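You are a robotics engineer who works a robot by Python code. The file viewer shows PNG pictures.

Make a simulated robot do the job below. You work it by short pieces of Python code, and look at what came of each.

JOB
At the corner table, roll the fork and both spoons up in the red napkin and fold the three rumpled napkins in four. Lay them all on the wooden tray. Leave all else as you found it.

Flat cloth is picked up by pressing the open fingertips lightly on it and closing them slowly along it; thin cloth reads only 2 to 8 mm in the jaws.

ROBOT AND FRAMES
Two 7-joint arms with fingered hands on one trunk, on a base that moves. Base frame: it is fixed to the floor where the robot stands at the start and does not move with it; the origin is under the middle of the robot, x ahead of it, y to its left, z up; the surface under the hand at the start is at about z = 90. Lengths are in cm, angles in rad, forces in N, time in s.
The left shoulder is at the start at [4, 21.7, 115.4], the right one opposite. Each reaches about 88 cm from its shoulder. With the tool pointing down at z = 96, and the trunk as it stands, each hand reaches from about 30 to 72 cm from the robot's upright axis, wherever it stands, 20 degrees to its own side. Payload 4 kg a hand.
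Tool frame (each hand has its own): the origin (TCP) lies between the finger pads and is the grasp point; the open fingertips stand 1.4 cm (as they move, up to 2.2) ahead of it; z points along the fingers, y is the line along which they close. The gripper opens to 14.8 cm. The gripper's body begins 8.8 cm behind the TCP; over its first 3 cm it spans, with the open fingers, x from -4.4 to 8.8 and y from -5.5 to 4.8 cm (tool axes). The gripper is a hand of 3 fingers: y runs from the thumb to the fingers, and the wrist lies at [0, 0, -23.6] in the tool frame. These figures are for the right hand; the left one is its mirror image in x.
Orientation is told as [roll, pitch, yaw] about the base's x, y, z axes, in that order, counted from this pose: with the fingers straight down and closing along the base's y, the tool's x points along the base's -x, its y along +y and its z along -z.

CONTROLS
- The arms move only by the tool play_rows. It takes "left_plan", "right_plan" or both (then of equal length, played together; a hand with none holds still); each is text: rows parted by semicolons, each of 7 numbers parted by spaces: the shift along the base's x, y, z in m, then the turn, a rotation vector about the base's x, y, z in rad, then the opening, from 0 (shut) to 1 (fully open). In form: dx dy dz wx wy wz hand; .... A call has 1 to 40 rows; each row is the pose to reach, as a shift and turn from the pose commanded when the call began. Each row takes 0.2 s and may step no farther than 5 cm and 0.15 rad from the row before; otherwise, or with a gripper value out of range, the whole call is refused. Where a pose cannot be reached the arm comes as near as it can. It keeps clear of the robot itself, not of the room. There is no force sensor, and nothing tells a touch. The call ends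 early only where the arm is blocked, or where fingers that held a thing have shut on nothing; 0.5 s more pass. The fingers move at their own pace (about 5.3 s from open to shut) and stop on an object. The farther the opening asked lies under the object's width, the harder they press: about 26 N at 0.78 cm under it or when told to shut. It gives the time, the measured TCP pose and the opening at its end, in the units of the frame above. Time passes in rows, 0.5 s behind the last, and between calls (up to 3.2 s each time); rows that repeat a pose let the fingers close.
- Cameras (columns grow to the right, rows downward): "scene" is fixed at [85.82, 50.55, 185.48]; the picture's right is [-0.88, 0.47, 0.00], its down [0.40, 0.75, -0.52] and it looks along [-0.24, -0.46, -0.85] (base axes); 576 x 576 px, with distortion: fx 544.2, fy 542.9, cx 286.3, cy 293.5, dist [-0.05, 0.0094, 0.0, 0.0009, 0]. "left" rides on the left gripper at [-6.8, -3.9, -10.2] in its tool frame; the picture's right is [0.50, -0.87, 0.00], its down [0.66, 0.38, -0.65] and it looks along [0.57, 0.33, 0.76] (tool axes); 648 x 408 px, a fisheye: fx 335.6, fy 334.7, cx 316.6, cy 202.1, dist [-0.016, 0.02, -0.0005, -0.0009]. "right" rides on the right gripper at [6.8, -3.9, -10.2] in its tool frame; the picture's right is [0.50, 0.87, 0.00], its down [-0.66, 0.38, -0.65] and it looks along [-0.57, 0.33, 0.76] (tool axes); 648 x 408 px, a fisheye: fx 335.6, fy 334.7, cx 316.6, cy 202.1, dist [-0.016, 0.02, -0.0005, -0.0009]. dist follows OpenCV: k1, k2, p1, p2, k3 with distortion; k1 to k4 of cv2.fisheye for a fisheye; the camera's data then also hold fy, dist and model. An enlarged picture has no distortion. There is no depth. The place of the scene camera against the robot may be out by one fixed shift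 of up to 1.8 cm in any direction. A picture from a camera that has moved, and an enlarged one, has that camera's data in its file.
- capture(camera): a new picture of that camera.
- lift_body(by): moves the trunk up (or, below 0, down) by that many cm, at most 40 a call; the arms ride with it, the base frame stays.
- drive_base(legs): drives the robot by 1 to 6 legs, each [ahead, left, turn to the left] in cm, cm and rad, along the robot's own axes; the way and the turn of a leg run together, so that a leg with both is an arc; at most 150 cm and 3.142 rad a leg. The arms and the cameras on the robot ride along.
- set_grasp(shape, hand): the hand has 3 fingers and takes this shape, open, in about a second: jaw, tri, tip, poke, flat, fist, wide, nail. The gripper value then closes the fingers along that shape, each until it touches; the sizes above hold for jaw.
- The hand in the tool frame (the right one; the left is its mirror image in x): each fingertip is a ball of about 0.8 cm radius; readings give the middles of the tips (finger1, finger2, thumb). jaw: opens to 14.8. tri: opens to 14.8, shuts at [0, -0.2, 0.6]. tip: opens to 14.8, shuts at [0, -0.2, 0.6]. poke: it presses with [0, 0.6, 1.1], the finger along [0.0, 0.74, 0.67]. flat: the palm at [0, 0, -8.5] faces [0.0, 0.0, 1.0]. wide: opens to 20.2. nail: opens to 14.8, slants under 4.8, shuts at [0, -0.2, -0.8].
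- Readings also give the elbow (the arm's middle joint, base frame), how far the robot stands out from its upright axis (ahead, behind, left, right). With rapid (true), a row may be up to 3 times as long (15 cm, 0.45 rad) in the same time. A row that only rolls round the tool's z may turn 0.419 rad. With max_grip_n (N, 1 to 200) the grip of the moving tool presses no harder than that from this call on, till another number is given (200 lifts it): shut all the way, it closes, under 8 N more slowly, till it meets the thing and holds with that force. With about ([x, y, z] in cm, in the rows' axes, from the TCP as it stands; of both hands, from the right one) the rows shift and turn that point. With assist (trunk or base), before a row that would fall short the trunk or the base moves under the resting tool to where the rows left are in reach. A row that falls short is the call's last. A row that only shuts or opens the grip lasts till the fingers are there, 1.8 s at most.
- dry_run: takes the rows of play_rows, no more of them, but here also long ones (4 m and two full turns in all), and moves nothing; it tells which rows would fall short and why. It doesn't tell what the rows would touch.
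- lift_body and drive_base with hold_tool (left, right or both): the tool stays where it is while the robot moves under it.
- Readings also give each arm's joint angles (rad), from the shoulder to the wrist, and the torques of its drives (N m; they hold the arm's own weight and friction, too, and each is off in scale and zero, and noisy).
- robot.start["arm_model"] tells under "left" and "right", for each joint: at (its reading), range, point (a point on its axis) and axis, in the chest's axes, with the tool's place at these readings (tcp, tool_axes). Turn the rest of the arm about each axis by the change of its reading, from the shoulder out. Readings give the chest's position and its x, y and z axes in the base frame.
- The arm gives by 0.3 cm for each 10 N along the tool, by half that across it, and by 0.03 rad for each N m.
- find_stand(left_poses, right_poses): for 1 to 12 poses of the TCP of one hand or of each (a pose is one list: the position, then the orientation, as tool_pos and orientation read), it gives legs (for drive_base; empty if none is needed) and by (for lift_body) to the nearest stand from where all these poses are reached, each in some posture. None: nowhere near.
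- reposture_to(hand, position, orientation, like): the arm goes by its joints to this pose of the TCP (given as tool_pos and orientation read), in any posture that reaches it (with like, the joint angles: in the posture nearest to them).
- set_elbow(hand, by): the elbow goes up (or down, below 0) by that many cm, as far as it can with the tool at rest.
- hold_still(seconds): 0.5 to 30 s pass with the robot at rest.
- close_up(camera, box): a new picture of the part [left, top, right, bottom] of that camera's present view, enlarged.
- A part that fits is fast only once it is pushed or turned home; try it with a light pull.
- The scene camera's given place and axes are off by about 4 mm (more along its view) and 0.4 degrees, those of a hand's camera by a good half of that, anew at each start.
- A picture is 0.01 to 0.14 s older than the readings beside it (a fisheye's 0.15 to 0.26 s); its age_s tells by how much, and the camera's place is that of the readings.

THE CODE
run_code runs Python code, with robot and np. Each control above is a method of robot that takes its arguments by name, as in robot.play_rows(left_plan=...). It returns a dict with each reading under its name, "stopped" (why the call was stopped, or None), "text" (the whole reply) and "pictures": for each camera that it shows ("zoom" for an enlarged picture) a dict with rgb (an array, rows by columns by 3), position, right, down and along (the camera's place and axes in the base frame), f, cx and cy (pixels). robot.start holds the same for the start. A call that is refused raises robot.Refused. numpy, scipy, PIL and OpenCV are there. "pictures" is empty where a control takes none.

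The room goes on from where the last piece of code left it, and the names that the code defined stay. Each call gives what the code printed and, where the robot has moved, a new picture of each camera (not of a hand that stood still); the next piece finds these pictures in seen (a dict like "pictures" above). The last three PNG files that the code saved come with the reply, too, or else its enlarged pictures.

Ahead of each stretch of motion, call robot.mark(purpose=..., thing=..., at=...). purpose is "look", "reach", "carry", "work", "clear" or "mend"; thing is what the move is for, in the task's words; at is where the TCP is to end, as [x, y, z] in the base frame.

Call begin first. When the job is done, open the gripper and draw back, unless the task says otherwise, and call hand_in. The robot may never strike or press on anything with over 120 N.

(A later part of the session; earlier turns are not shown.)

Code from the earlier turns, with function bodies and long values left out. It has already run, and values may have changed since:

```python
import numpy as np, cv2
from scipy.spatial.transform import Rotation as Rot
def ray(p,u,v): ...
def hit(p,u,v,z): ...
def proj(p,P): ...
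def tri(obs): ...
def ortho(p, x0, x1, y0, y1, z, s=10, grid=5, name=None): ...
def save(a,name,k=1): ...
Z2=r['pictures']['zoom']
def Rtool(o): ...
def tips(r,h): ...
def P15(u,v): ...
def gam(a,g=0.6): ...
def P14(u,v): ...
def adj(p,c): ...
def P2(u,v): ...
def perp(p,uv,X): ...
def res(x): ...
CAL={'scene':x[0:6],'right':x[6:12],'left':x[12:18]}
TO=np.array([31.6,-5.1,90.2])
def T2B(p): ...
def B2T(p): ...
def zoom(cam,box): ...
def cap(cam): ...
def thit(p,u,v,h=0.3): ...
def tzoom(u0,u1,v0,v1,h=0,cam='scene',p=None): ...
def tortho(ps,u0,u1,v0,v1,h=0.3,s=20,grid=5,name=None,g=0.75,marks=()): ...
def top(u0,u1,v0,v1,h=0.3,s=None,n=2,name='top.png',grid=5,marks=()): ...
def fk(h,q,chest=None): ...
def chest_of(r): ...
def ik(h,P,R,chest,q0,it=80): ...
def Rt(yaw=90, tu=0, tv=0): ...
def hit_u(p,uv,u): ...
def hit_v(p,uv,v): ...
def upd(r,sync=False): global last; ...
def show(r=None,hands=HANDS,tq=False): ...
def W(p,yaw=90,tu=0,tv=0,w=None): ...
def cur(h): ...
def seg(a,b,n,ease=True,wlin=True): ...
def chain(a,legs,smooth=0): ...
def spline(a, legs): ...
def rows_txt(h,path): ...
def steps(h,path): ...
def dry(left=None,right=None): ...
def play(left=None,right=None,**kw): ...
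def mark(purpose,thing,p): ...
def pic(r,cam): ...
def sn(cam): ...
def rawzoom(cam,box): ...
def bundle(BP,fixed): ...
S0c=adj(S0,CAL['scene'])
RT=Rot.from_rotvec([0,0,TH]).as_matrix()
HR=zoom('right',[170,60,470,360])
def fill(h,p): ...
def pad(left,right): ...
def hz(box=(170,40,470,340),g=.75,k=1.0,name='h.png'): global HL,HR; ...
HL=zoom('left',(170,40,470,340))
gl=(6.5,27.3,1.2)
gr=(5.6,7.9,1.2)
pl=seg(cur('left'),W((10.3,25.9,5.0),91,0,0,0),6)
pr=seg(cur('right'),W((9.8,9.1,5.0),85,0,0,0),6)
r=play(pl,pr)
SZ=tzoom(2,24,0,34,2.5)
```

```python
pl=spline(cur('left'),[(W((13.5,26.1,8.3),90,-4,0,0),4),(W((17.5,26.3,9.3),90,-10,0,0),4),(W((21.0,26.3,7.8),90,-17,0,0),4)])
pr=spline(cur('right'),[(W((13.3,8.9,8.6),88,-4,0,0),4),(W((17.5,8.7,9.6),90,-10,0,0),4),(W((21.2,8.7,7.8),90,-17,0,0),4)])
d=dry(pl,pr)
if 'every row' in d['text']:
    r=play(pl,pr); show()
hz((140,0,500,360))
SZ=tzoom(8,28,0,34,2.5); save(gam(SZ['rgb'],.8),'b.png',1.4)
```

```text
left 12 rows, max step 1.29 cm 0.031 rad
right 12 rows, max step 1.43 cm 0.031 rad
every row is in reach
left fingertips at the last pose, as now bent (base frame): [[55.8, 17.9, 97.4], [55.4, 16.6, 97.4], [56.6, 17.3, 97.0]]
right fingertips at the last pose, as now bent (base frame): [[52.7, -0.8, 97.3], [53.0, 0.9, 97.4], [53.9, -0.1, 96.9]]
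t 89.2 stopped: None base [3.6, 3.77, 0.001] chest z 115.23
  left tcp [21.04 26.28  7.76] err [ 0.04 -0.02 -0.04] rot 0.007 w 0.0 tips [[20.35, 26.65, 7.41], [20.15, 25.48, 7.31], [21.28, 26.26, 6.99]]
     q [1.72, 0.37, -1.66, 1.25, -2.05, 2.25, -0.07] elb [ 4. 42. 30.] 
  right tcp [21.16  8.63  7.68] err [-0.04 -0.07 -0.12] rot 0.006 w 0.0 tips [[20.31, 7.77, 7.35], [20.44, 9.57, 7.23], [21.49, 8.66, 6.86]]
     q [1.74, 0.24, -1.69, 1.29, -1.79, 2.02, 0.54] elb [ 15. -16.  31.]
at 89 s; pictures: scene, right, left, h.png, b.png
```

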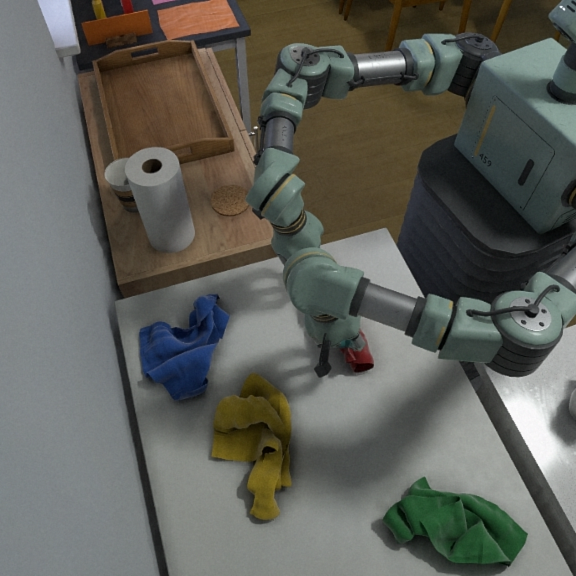

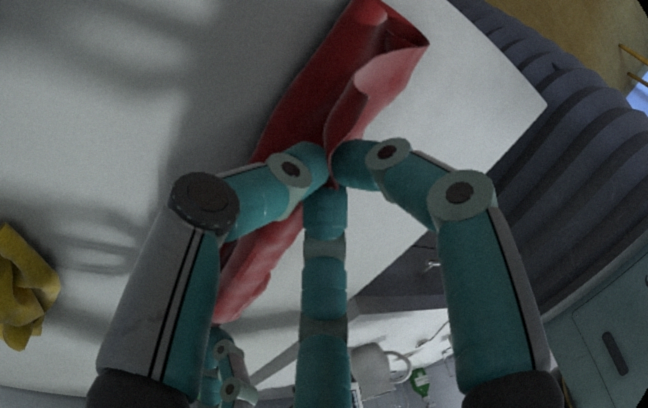

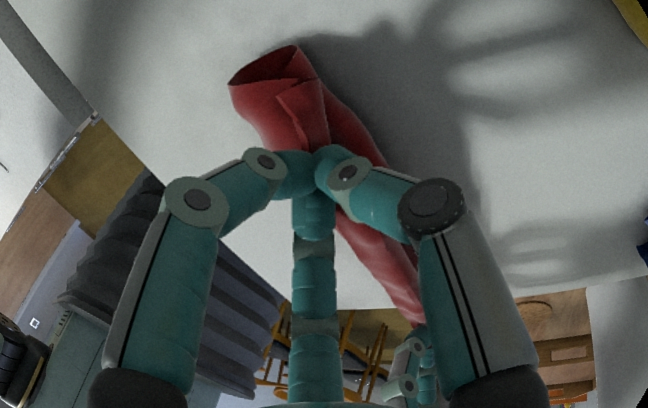

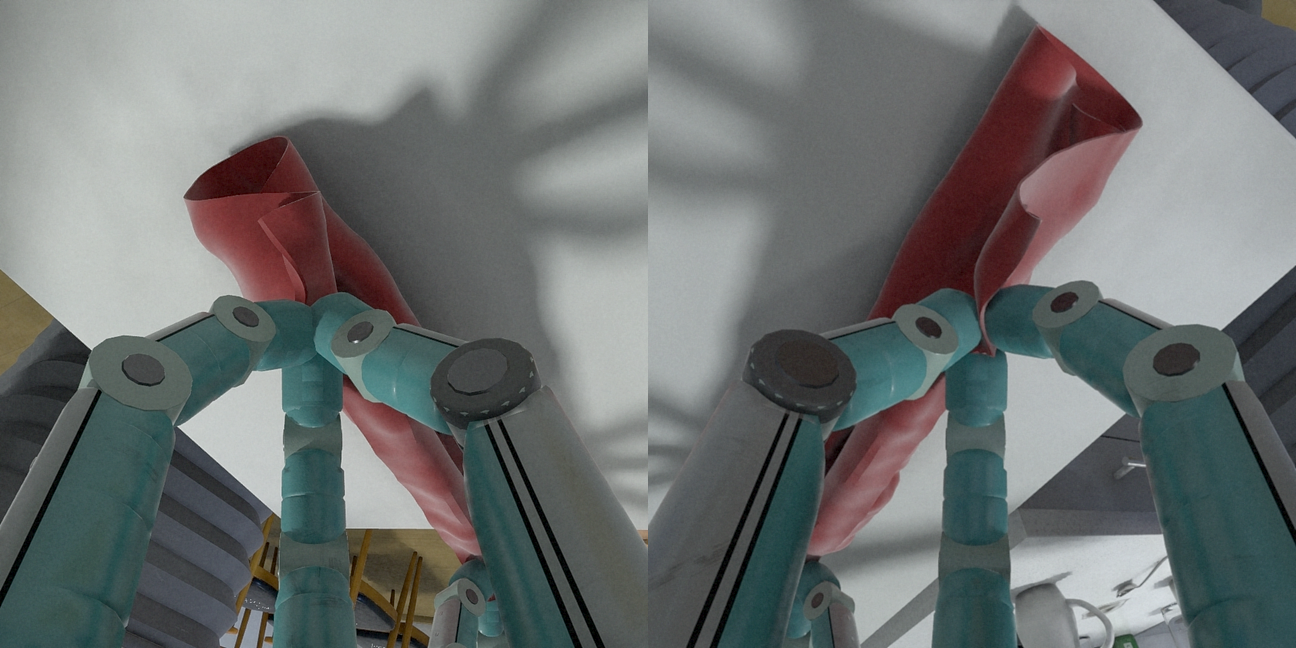

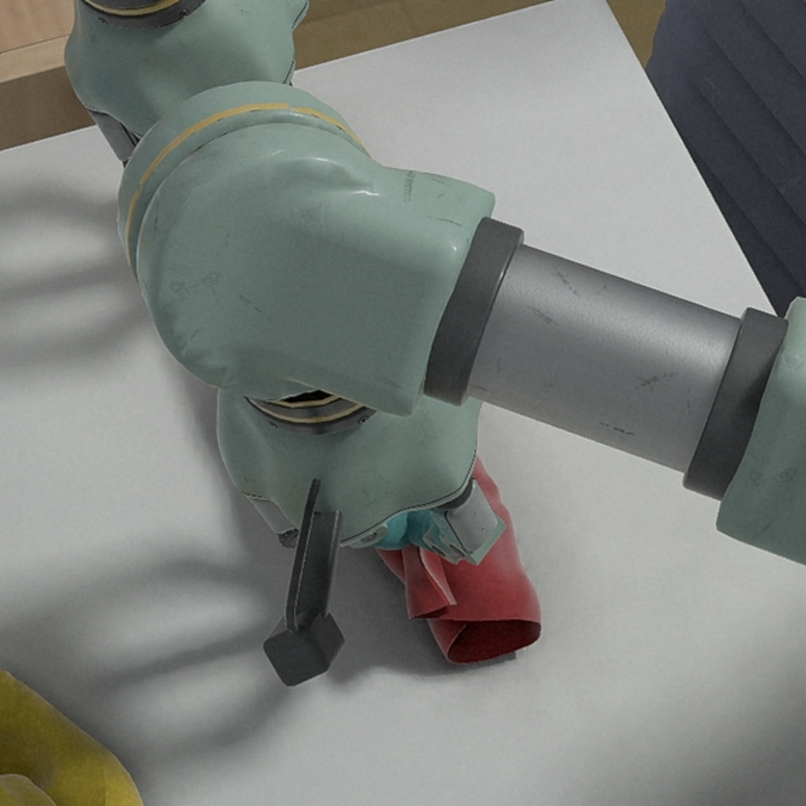

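```python
print(thit(SZ,*P14(540,625),2),thit(SZ,*P14(447,655),1),thit(HR,390,26,1),thit(HR,494,124,2),thit(HR,270,200,1.5),thit(HL,380,270,1.8))
pl=spline(cur('left'),[(W((23.3,26.3,5.4),90,-21,0,0),4),(W((24.4,26.3,2.3),90,-22,0,0),4)])
pr=spline(cur('right'),[(W((23.8,8.7,5.2),90,-21,0,0),4),(W((25.2,8.7,2.3),90,-22,0,0),4)])
d=dry(pl,pr)
if 'every row' in d['text']:
    r=play(pl,pr); show()
hz((140,0,500,360))
SZ=tzoom(8,28,0,34,2.5); save(gam(SZ['rgb'],.8),'b.png',1.4)
```

```text
[16.14879441 29.83521796  2.        ] [19.86945164 29.4906524   1.        ] [20.71884718  1.94383668  1.        ] [16.29395599  2.34228214  2.        ] [21.7534974   7.84510713  1.5       ] [21.06555    24.41941051  1.8       ]
left 8 rows, max step 0.88 cm 0.017 rad
right 8 rows, max step 0.99 cm 0.017 rad
every row is in reach
left fingertips at the last pose, as now bent (base frame): [[59.1, 17.3, 92.1], [58.7, 16.2, 91.9], [59.9, 16.8, 91.5]]
right fingertips at the last pose, as now bent (base frame): [[56.6, -1.4, 92.0], [57.0, 0.2, 91.9], [57.8, -0.7, 91.4]]
t 92.1 stopped: None base [3.61, 3.77, 0.001] chest z 115.23
  left tcp [24.44 26.26  2.21] err [ 0.04 -0.04 -0.09] rot 0.006 w 0.0 tips [[23.72, 26.63, 1.93], [23.51, 25.46, 1.84], [24.61, 26.24, 1.42]]
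     q [1.64, 0.2, -1.78, 0.86, -2.03, 2.26, -0.31] elb [ 7. 36. 27.] 
  right tcp [25.21  8.71  2.21] err [ 0.01  0.01 -0.09] rot 0.002 w 0.0 tips [[24.35, 7.85, 1.96], [24.46, 9.65, 1.83], [25.48, 8.74, 1.36]]
     q [1.65, 0.12, -1.79, 0.92, -1.77, 2.06, 0.24] elb [ 15. -12.  27.]
at 92 s; pictures: scene, right, left, h.png, b.png
```

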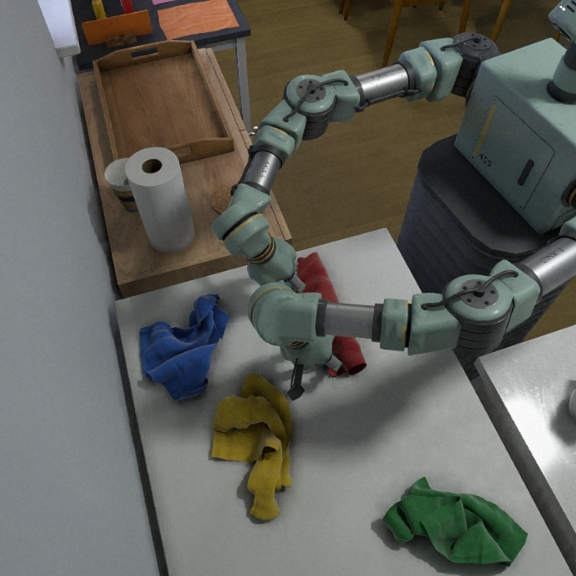

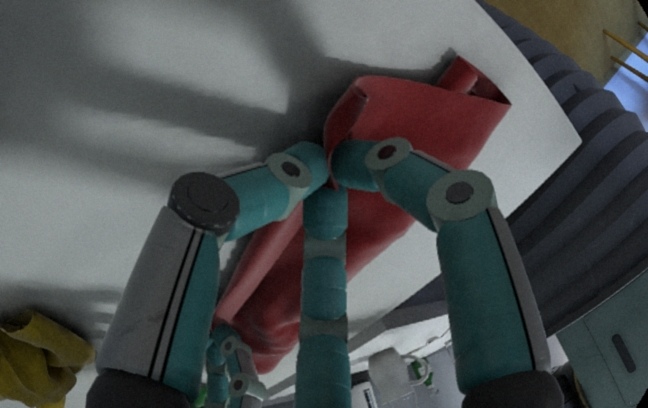

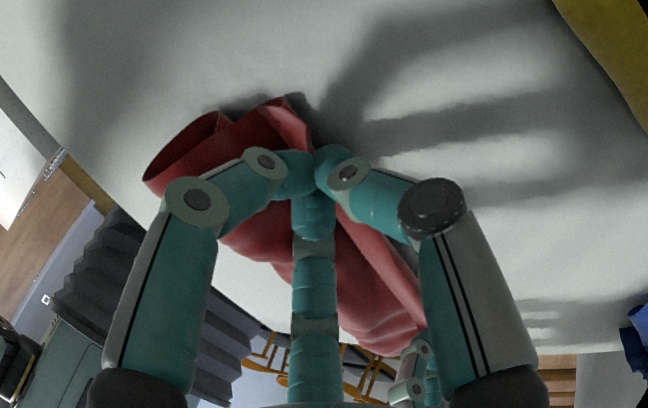

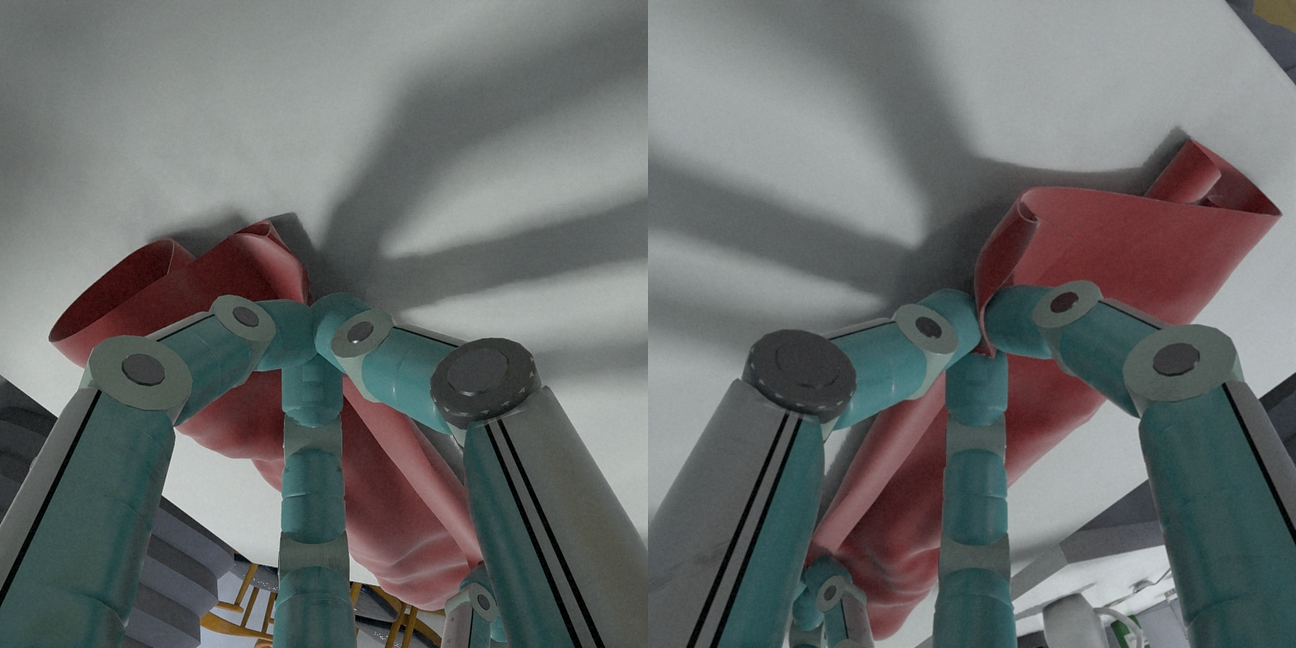

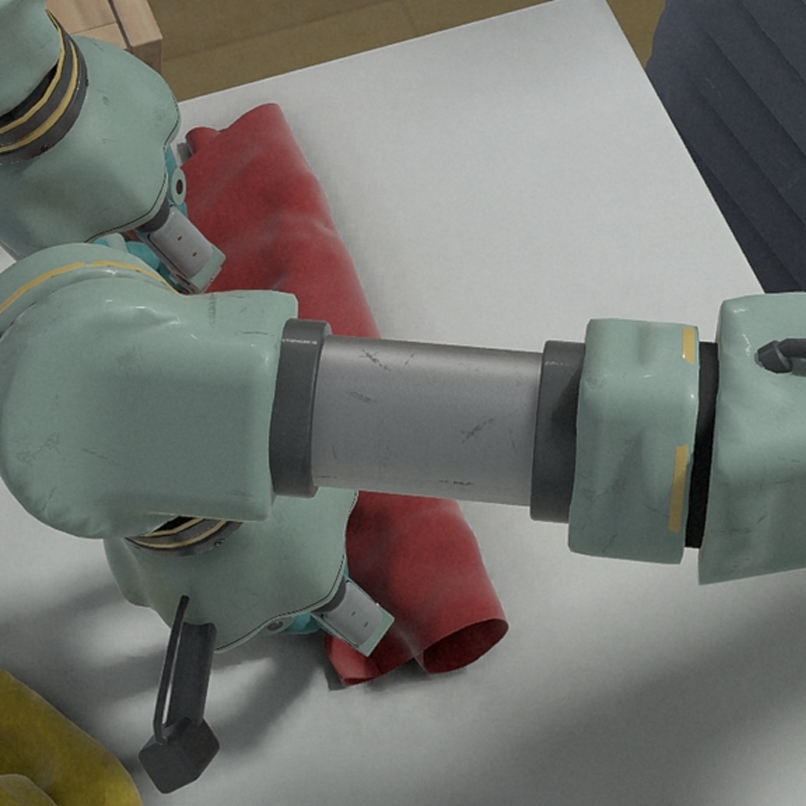

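```python
mark('work','red napkin',(29,26.5,1.6))
pl=spline(cur('left'),[(W((24.7,26.3,1.9),90,-8,0,0),3),(W((26.0,26.5,1.7),90,2,0,1.8),4),(W((29.0,26.8,1.62),90,5,0,3.2),5),(W((29.6,26.8,4.5),90,8,0,4.0),3)])
pr=spline(cur('right'),[(W((25.5,8.7,1.9),90,-8,0,0),3),(W((26.8,8.5,1.7),90,2,0,1.8),4),(W((29.8,8.2,1.62),90,5,0,3.2),5),(W((30.4,8.2,4.5),90,8,0,4.0),3)])
r=play(pl,pr); show()
hz((140,0,500,360))
SZ=tzoom(8,32,0,34,2.5); save(gam(SZ['rgb'],.8),'b.png',1.4)
```

```text
t 95.7 stopped: None base [3.6, 3.77, 0.001] chest z 115.29
  left tcp [29.56 26.75  4.4 ] err [-0.04 -0.05 -0.1 ] rot 0.003 w 4.05 tips [[28.21, 29.15, 3.64], [28.22, 24.39, 3.66], [32.35, 26.73, 4.19]]
     q [1.59, 0.42, -1.52, 1.35, -2.26, 1.87, 0.18] elb [ 4. 44. 26.] 
  right tcp [30.4   8.14  4.34] err [ 0.   -0.06 -0.16] rot 0.001 w 4.05 tips [[29.07, 5.59, 3.64], [29.11, 10.5, 3.59], [33.1, 8.15, 4.14]]
     q [1.72, 0.26, -1.74, 1.36, -2.06, 1.71, 0.74] elb [ 15. -17.  30.]
at 96 s; pictures: scene, right, left, h.png, b.png
```

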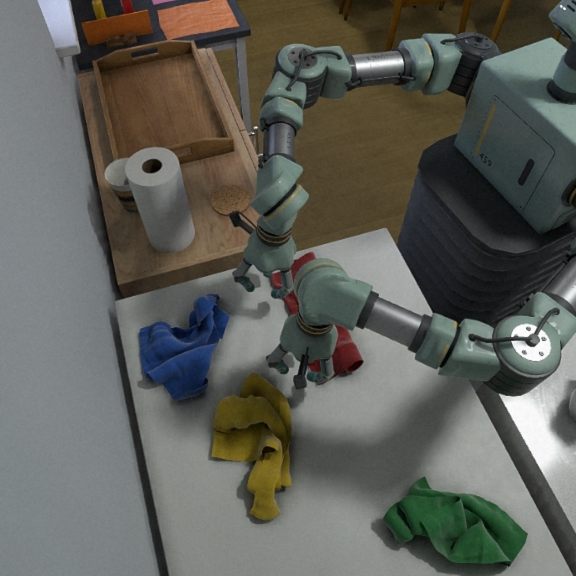

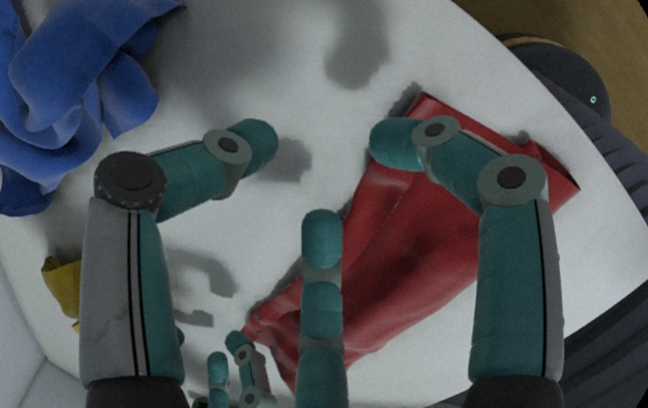

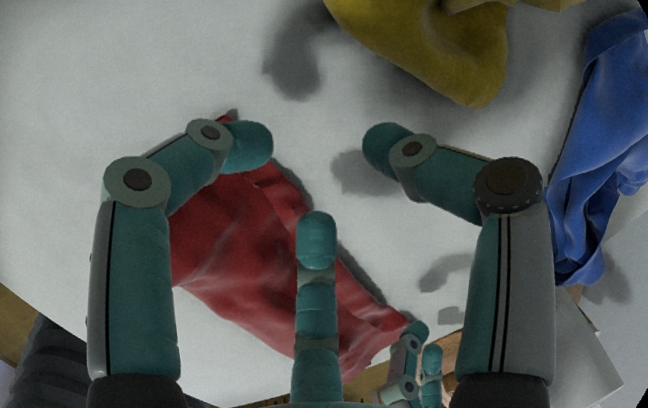

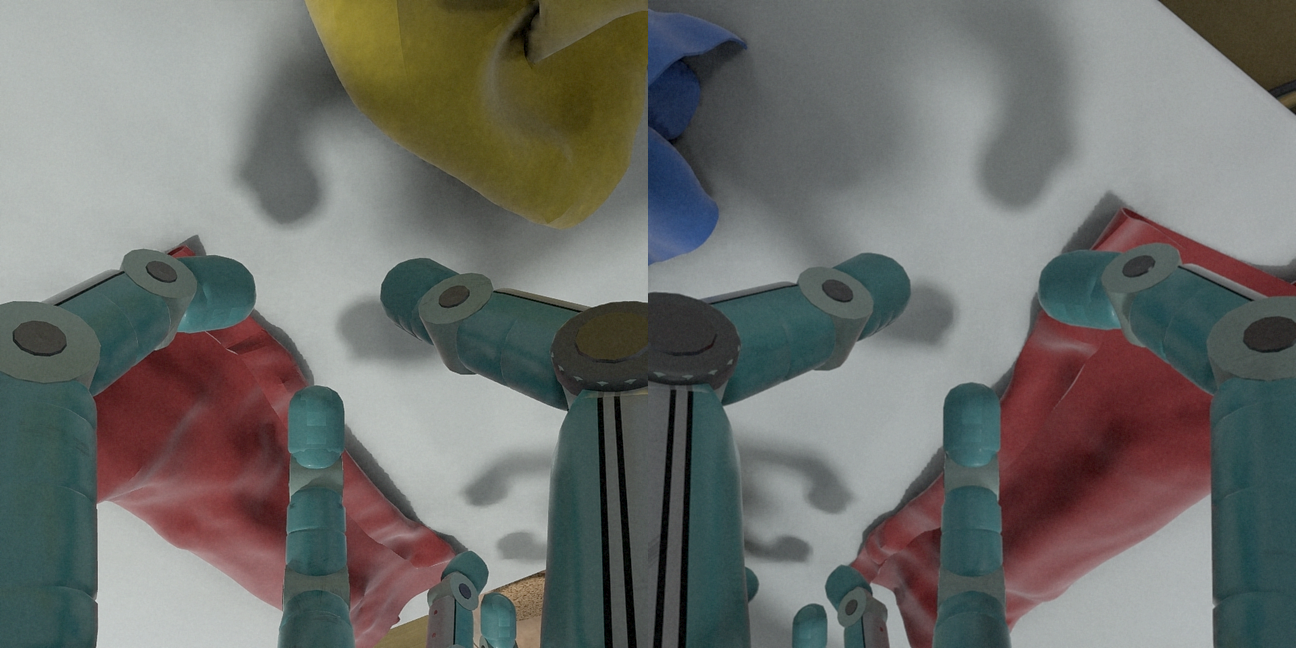

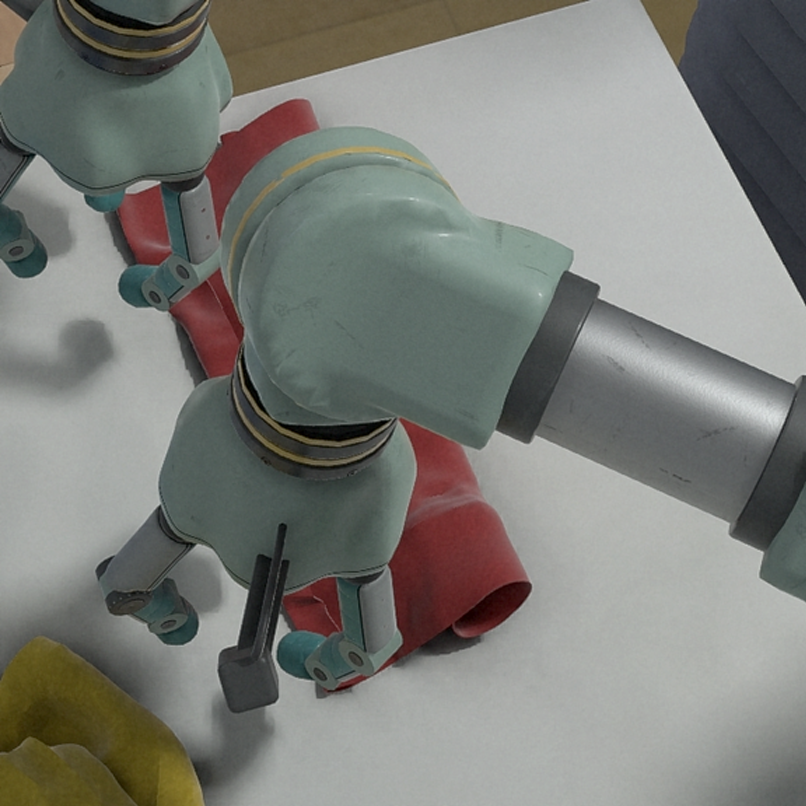

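```python
mark('reach','red napkin roll',(20.5,16,7))
pl=spline(cur('left'),[(W((25,33,12),90,4,0,4.0),5),(W((10,36,20),90,0,0,4.0),8)])
pr=spline(cur('right'),[(W((27,9.5,7.5),90,5,4,5.8),5),(W((20.3,15.5,7.5),90,0,6,8.5),8)])
r=play(pl,pr); show()
HR=zoom('right',(60,0,580,408)); save(gam(HR['rgb']),'a.png',1.5)
ps,_=top(10,32,-2,34,h=1.5,n=1,s=30,grid=2)
HL=zoom('left',(250,100,648,408)); save(gam(HL['rgb']),'b.png',1.5)
```

```text
t 99.5 stopped: None base [3.6, 3.77, 0.001] chest z 115.46
  left tcp [ 9.94 36.04 19.91] err [-0.06  0.04 -0.09] rot 0.005 w 4.05 tips [[8.51, 38.44, 19.33], [8.52, 33.68, 19.38], [12.69, 36.03, 19.33]]
     q [1.96, 0.86, -1.5, 1.89, -2.05, 2.31, 0.08] elb [-9. 55. 36.] 
  right tcp [20.22 15.55  7.35] err [-0.08  0.05 -0.15] rot 0.005 w 8.46 tips [[17.7, 11.33, 6.32], [17.73, 19.98, 7.23], [25.32, 15.55, 6.74]]
     q [1.72, 0.19, -1.61, 1.52, -1.96, 1.76, 0.96] elb [ 15. -15.  31.]
at 100 s; pictures: scene, right, left, a.png, top.png, b.png
```

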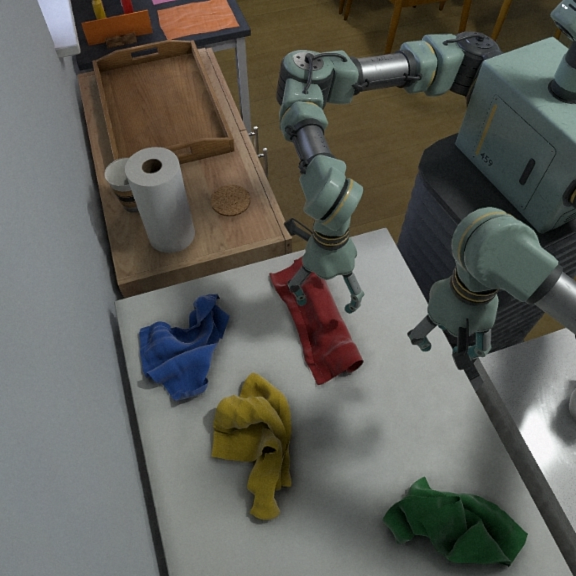

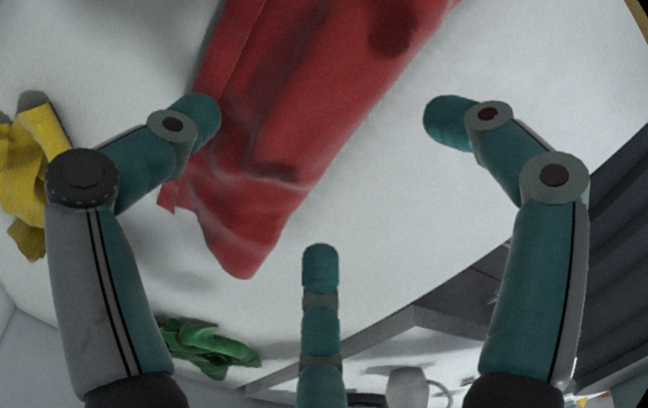

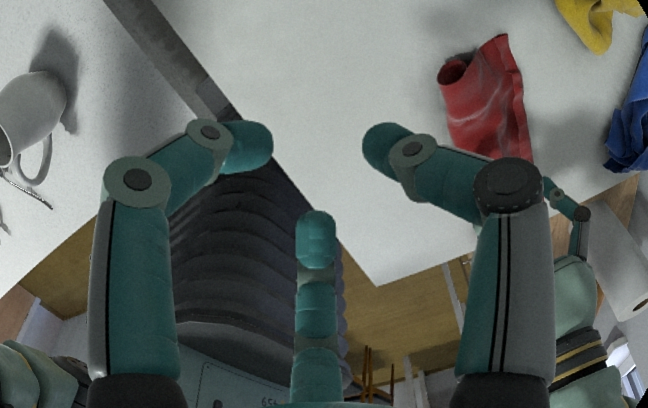

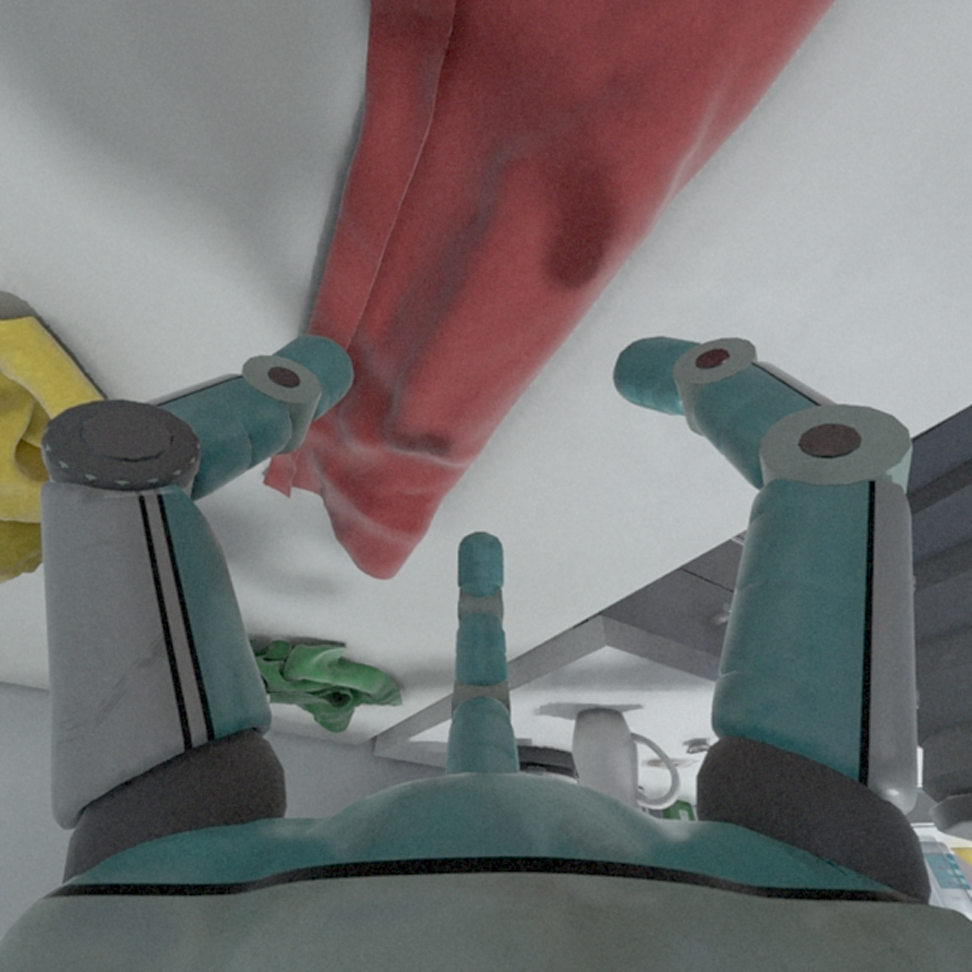

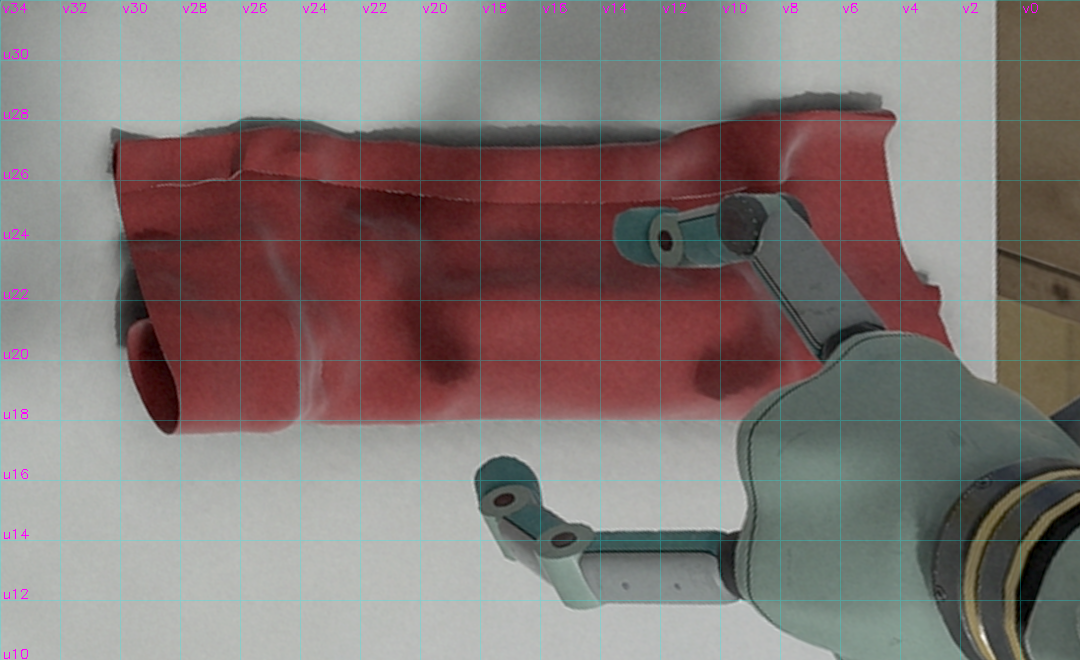

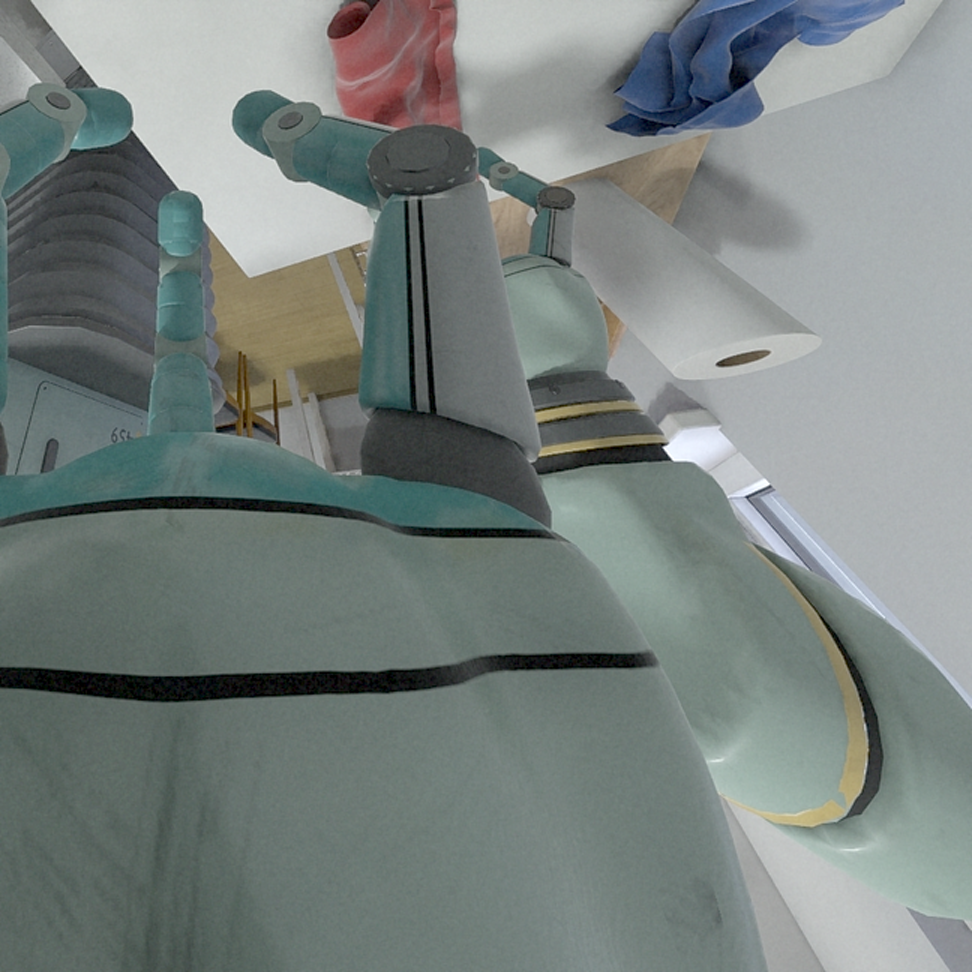

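```python
pr=spline(cur('right'),[(W((19.4,16,4.2),90,0,1,8.0),4),(W((19.35,16,1.75),90,0,0,7.8),4)])
r=play(right=pr); show(hands=['right'],tq=True)
HR0=zoom('right',(120,0,520,400))
pr=seg(cur('right'),W((19.7,16,1.7),90,0,0,1.2),4,False,False)
r=play(right=pr+[pr[-1]]*7,max_grip_n=10); show(hands=['right'],tq=True); print(r['right_fingertips'])
HR=zoom('right',(120,0,520,400)); save(gam(np.hstack([HR0['rgb'],HR['rgb']]),.75),'h.png')
SZ=tzoom(12,32,0,34,2.5); save(gam(SZ['rgb'],.8),'b.png',1.4)
```

```text
t 102.4 stopped: None base [3.6, 3.77, 0.001] chest z 115.46
  right tcp [19.35 15.94  1.57] err [-0.   -0.06 -0.18] rot 0.003 w 7.83 tips [[17.07, 11.82, 0.98], [16.97, 20.08, 1.02], [24.04, 15.97, 1.03]]
     q [1.66, 0.11, -1.7, 1.49, -2.02, 1.75, 0.99] elb [ 15. -12.  28.] ('tq', [13.63, 1.37, 8.13, -1.02, -0.21, -0.27, -0.05])
t 105.7 stopped: None base [3.6, 3.77, 0.001] chest z 115.46
  right tcp [19.68 15.98  1.64] err [-0.02 -0.02 -0.06] rot 0.003 w 1.41 tips [[19.04, 15.06, 1.26], [19.08, 16.81, 1.28], [21.0, 15.97, 1.12]]
     q [1.66, 0.11, -1.7, 1.48, -2.02, 1.75, 0.98] elb [ 15. -12.  28.] ('tq', [13.38, 1.11, 8.15, -0.38, -0.38, -0.21, -0.06])
[[0.92, 0.63, 0.38], [-0.83, 0.6, 0.36], [0.01, -1.32, 0.52]]
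at 106 s; pictures: scene, right, h.png, b.png
```

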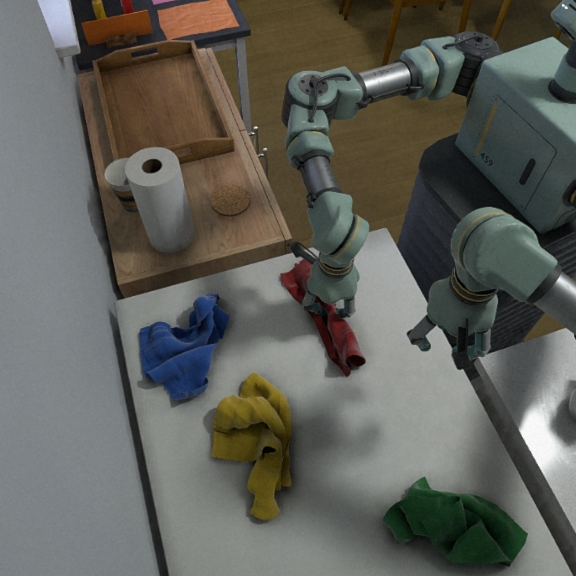

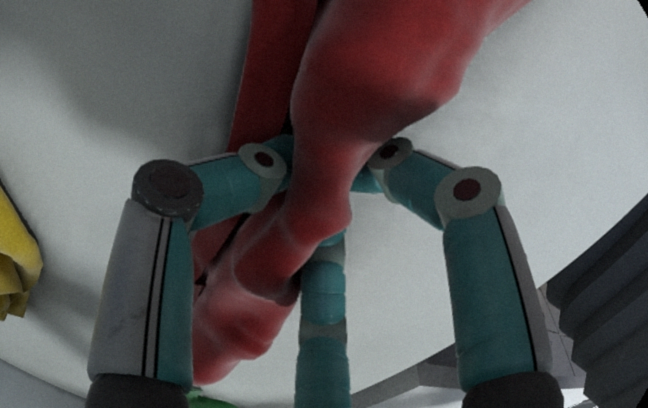

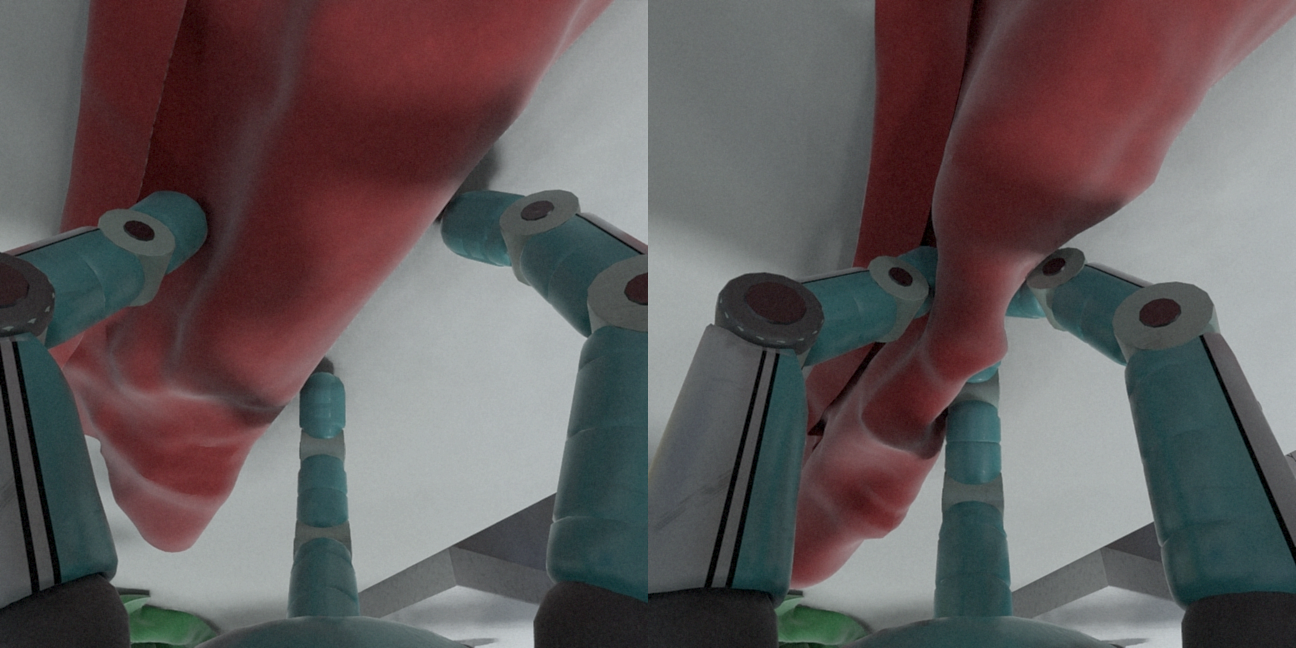

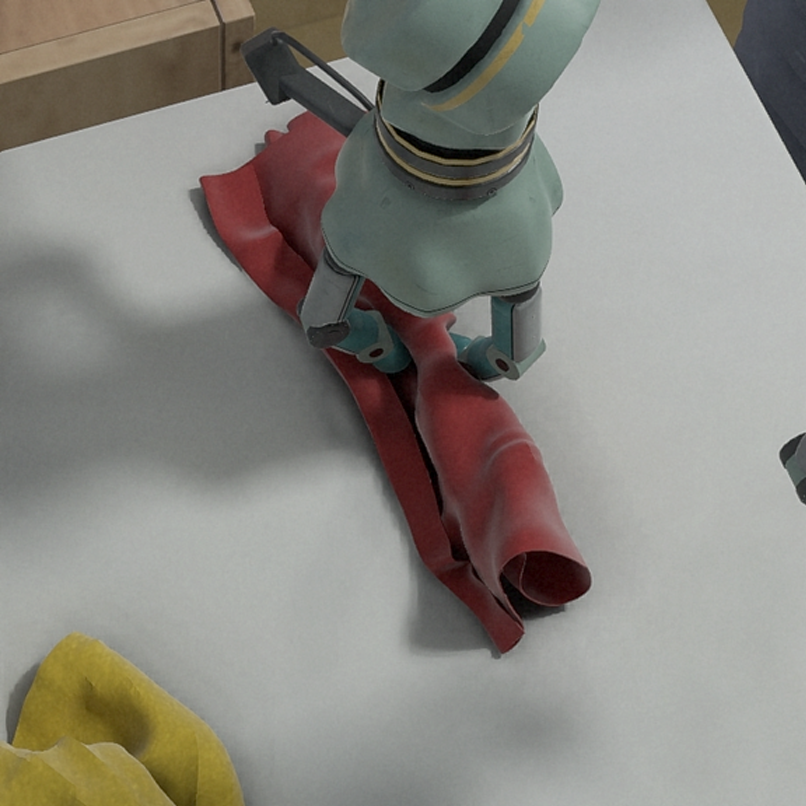

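```python
mark('carry','red napkin roll',(49,-72,-7))
pr=seg(cur('right'),W((19.7,16,9),90,0,0,0.6),9)
r=play(right=pr); show(hands=['right'],tq=True); print(r['right_fingertips'])
HR=zoom('right',(120,0,520,400)); HL=zoom('left',(400,0,600,200)); save(gam(np.hstack([HL['rgb'],HR['rgb']]),.75),'h.png')
SZ=tzoom(12,32,0,34,8); save(gam(SZ['rgb'],.8),'b.png',1.4)
```

```text
t 108.0 stopped: None base [3.6, 3.77, 0.001] chest z 115.46
  right tcp [19.64 15.93  8.86] err [-0.06 -0.07 -0.14] rot 0.003 w 0.99 tips [[19.15, 15.18, 8.48], [19.06, 16.56, 8.45], [20.76, 15.91, 8.39]]
     q [1.79, 0.11, -1.67, 1.46, -1.93, 1.85, 0.91] elb [ 14. -12.  33.] ('tq', [14.63, 2.1, 8.97, -1.35, -0.22, -0.08, 0.02])
[[0.75, 0.49, 0.38], [-0.63, 0.59, 0.41], [0.02, -1.12, 0.47]]
at 110 s; pictures: scene, right, h.png, b.png
```

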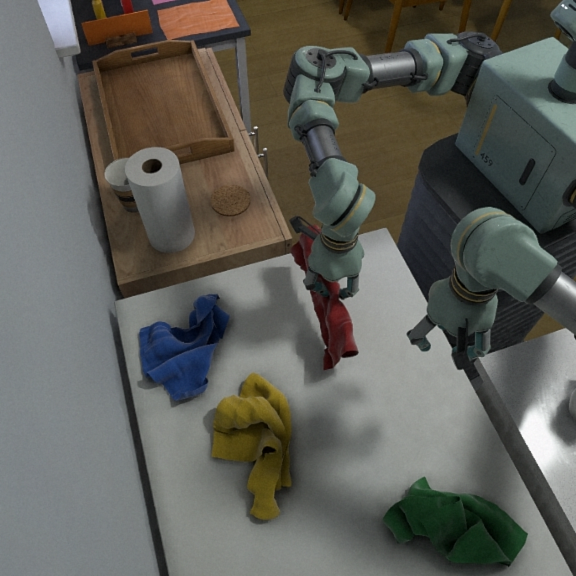

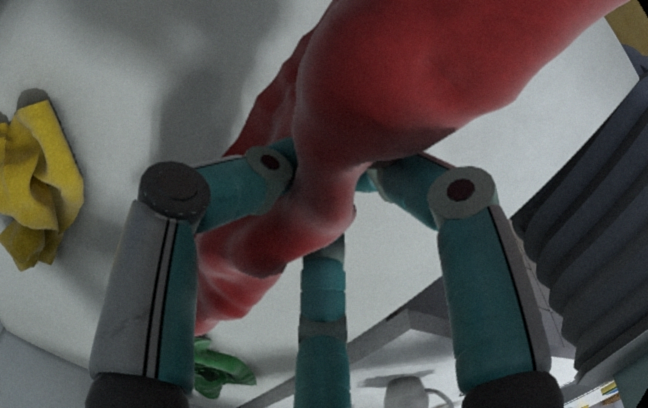

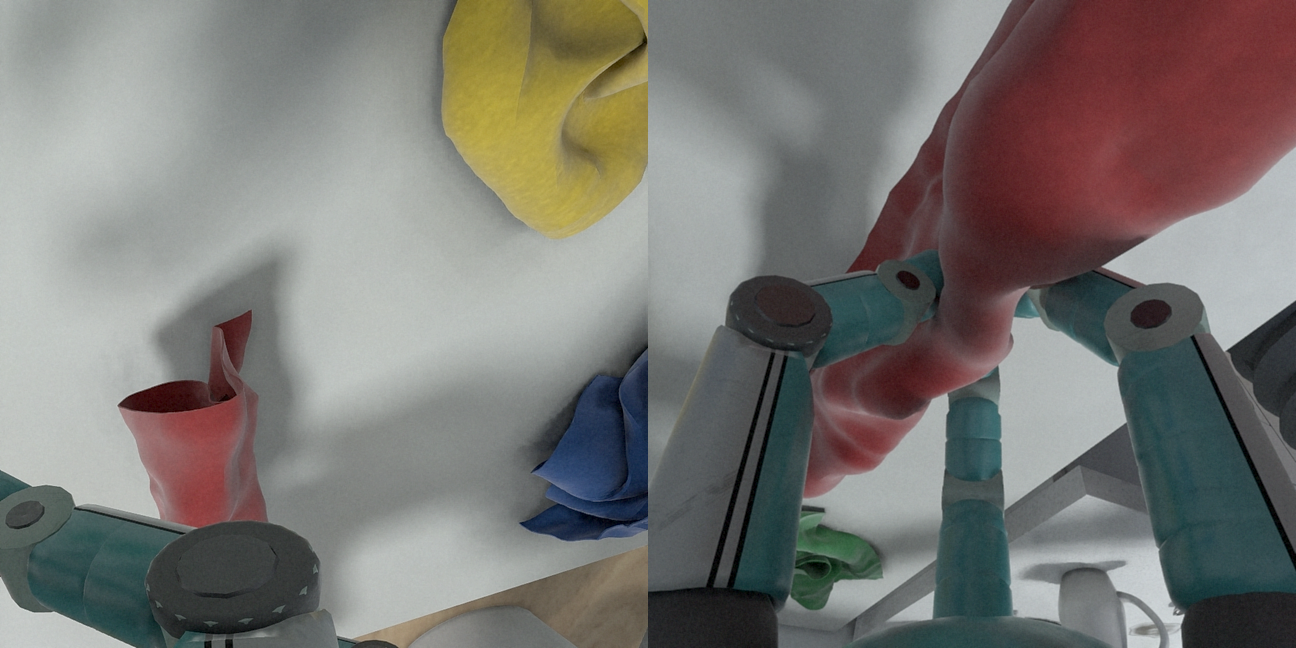

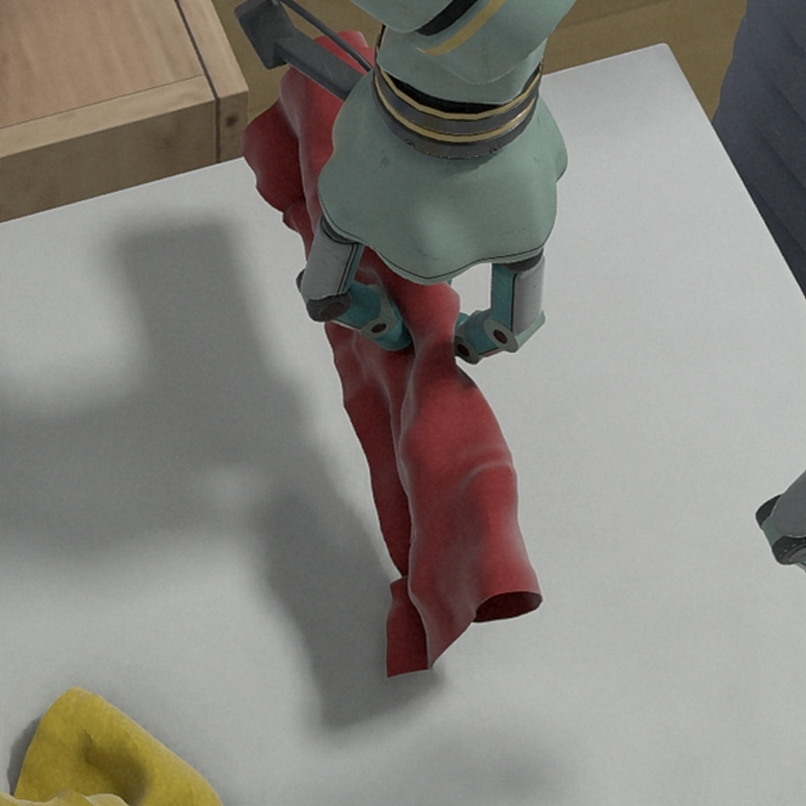

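```python
tcp=B2T(last['right_tool_pos'])
for a,b in(((541,598),(119,406)),((388,676),(251,311))):
    X,e=tri([(SZ,*P14(*a)),(HL,*b)]); print(B2T(X)-tcp,e)
Z2c=adj(Z2,CAL['scene'])
b0=thit(Z2c,*P15(535,443),-10.2); print('bottom near-left',b0)
print('top',hit_v(Z2c,P15(530,408),b0[1]),hit_u(Z2c,P15(530,408),b0[0]))
for hh in(-6.0,):
  for n,uv in(('top NL',(530,408)),('top NR',(418,124)),('top FR',(128,181)),('far rim',(196,468)),('near rim in',(519,404))): print(n,thit(Z2c,*P15(*uv),hh))
for n,uv in(('floor NR',(415,161)),('floor FR',(152,212)),('floor near',(508,403))): print(n,thit(Z2c,*P15(*uv),-9.4))
for uv in((385,72),(345,12),(465,15),(250,131)): print('floor',thit(S0c,*uv,-90.1))
T=zoom('scene',[70,30,260,190]); save(gam(T['rgb']),'a.png',1.6)
```

```text
[-0.68417298 12.2866702  -3.60525251] [np.float64(0.22389466236782832), np.float64(0.22389466236782882)]
[ 5.78405202 12.36887803 -6.14225047] [np.float64(0.0591394771399012), np.float64(0.05913947713988306)]
bottom near-left [ 23.14844918 -44.08119586 -10.2       ]
top [ 23.26034721 -44.08119586  -5.81014653] [ 23.14844918 -44.65066492  -6.33759351]
top NL [ 23.22006974 -44.28617509  -6.        ]
top NR [ 23.01726003 -90.28906847  -6.        ]
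top FR [ 54.11662152 -90.25721374  -6.        ]
far rim [ 53.97498334 -46.39146523  -6.        ]
near rim in [ 24.05226936 -45.12389482  -6.        ]
floor NR [ 24.14800238 -89.08865294  -9.4       ]
floor FR [ 52.74483438 -89.35580273  -9.4       ]
floor near [ 24.33089088 -49.29237337  -9.4       ]
floor [ -85.7479634  -159.01519487  -90.1       ]
floor [ -86.58460662 -218.65894986  -90.1       ]
floor [-153.58145286 -194.25408978  -90.1       ]
floor [  -4.12065716 -137.55045012  -90.1       ]
at 112 s; pictures: a.png
```

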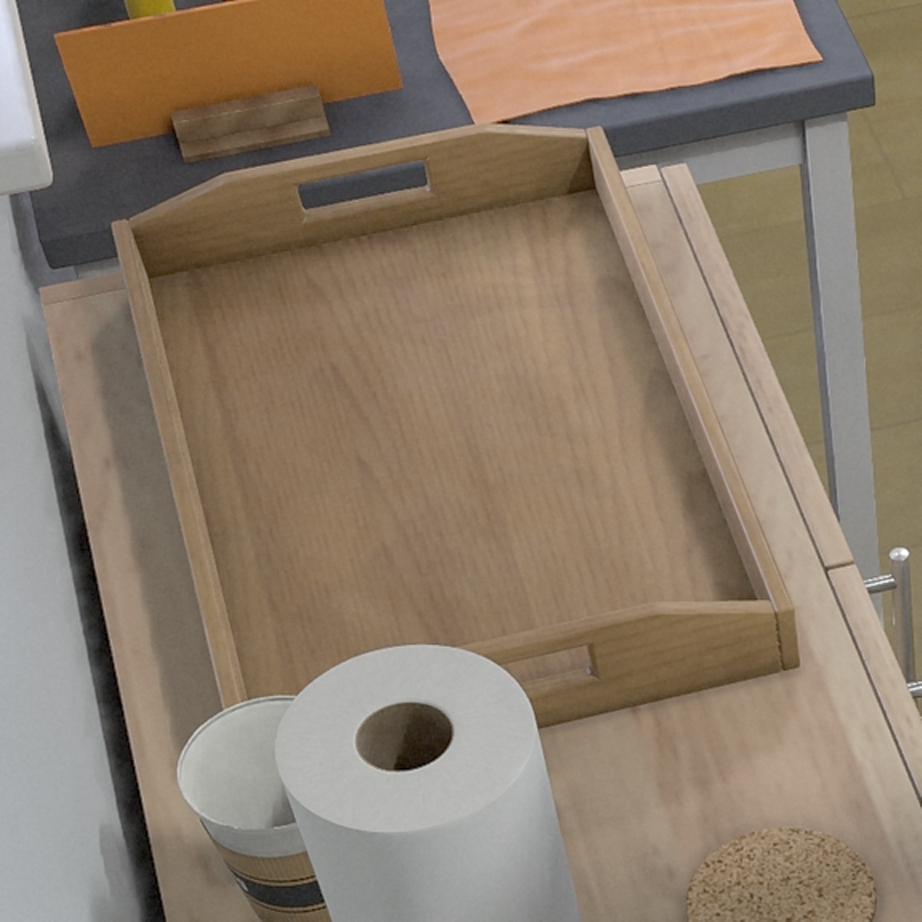

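```python
def base_T():
    b=last['robot x, y, heading']; return B2T([b[0],b[1],TO[2]])[:2],b[2]
def drive_to(pts,head=None,**kw):
    p,th=base_T(); legs=[]
    for i,q in enumerate(pts):
        d=RT@np.array([q[0]-p[0],q[1]-p[1],0]); d=Rot.from_rotvec([0,0,-th]).apply(d)
        legs.append([round(float(d[0]),2),round(float(d[1]),2),0.0]); p=q
    r=upd(robot.drive_base(legs=legs,**kw),True); print(legs,base_T()); return r
print(base_T())
r=play(right=seg(cur('right'),W((19.7,13,10),90,0,14),6))
r=drive_to([(-29.3,-19),(-19,-42)]); show()
HR=zoom('right',(120,0,520,400)); HL=zoom('left',(350,0,648,300)); save(gam(np.hstack([HL['rgb'],HR['rgb']]),.75),'h.png')
```

```text
(array([-28.87400279,   4.42638259]), 0.001)
[[-4.18, -23.06, 0.0], [6.48, -24.35, 0.0]] (array([-18.83439792, -43.22273424]), -0.002)
t 120.1 stopped: None base [5.92, -44.87, -0.002] chest z 115.27
  left tcp [ 20.27 -11.71  19.95] err [0. 0. 0.] rot 0.0 w 4.05 tips [[18.85, -9.31, 19.38], [18.84, -14.07, 19.41], [23.01, -11.74, 19.36]]
     q [1.97, 0.86, -1.5, 1.88, -2.05, 2.31, 0.08] elb [ 1.  8. 36.] 
  right tcp [ 29.89 -34.79   9.8 ] err [0. 0. 0.] rot 0.0 w 0.63 tips [[29.18, -35.54, 8.96], [29.24, -33.73, 9.45], [31.2, -34.62, 9.13]]
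     q [1.7, 0.35, -1.5, 1.69, -1.95, 1.71, 0.99] elb [ 25. -68.  30.]
at 121 s; pictures: scene, right, left, h.png
```

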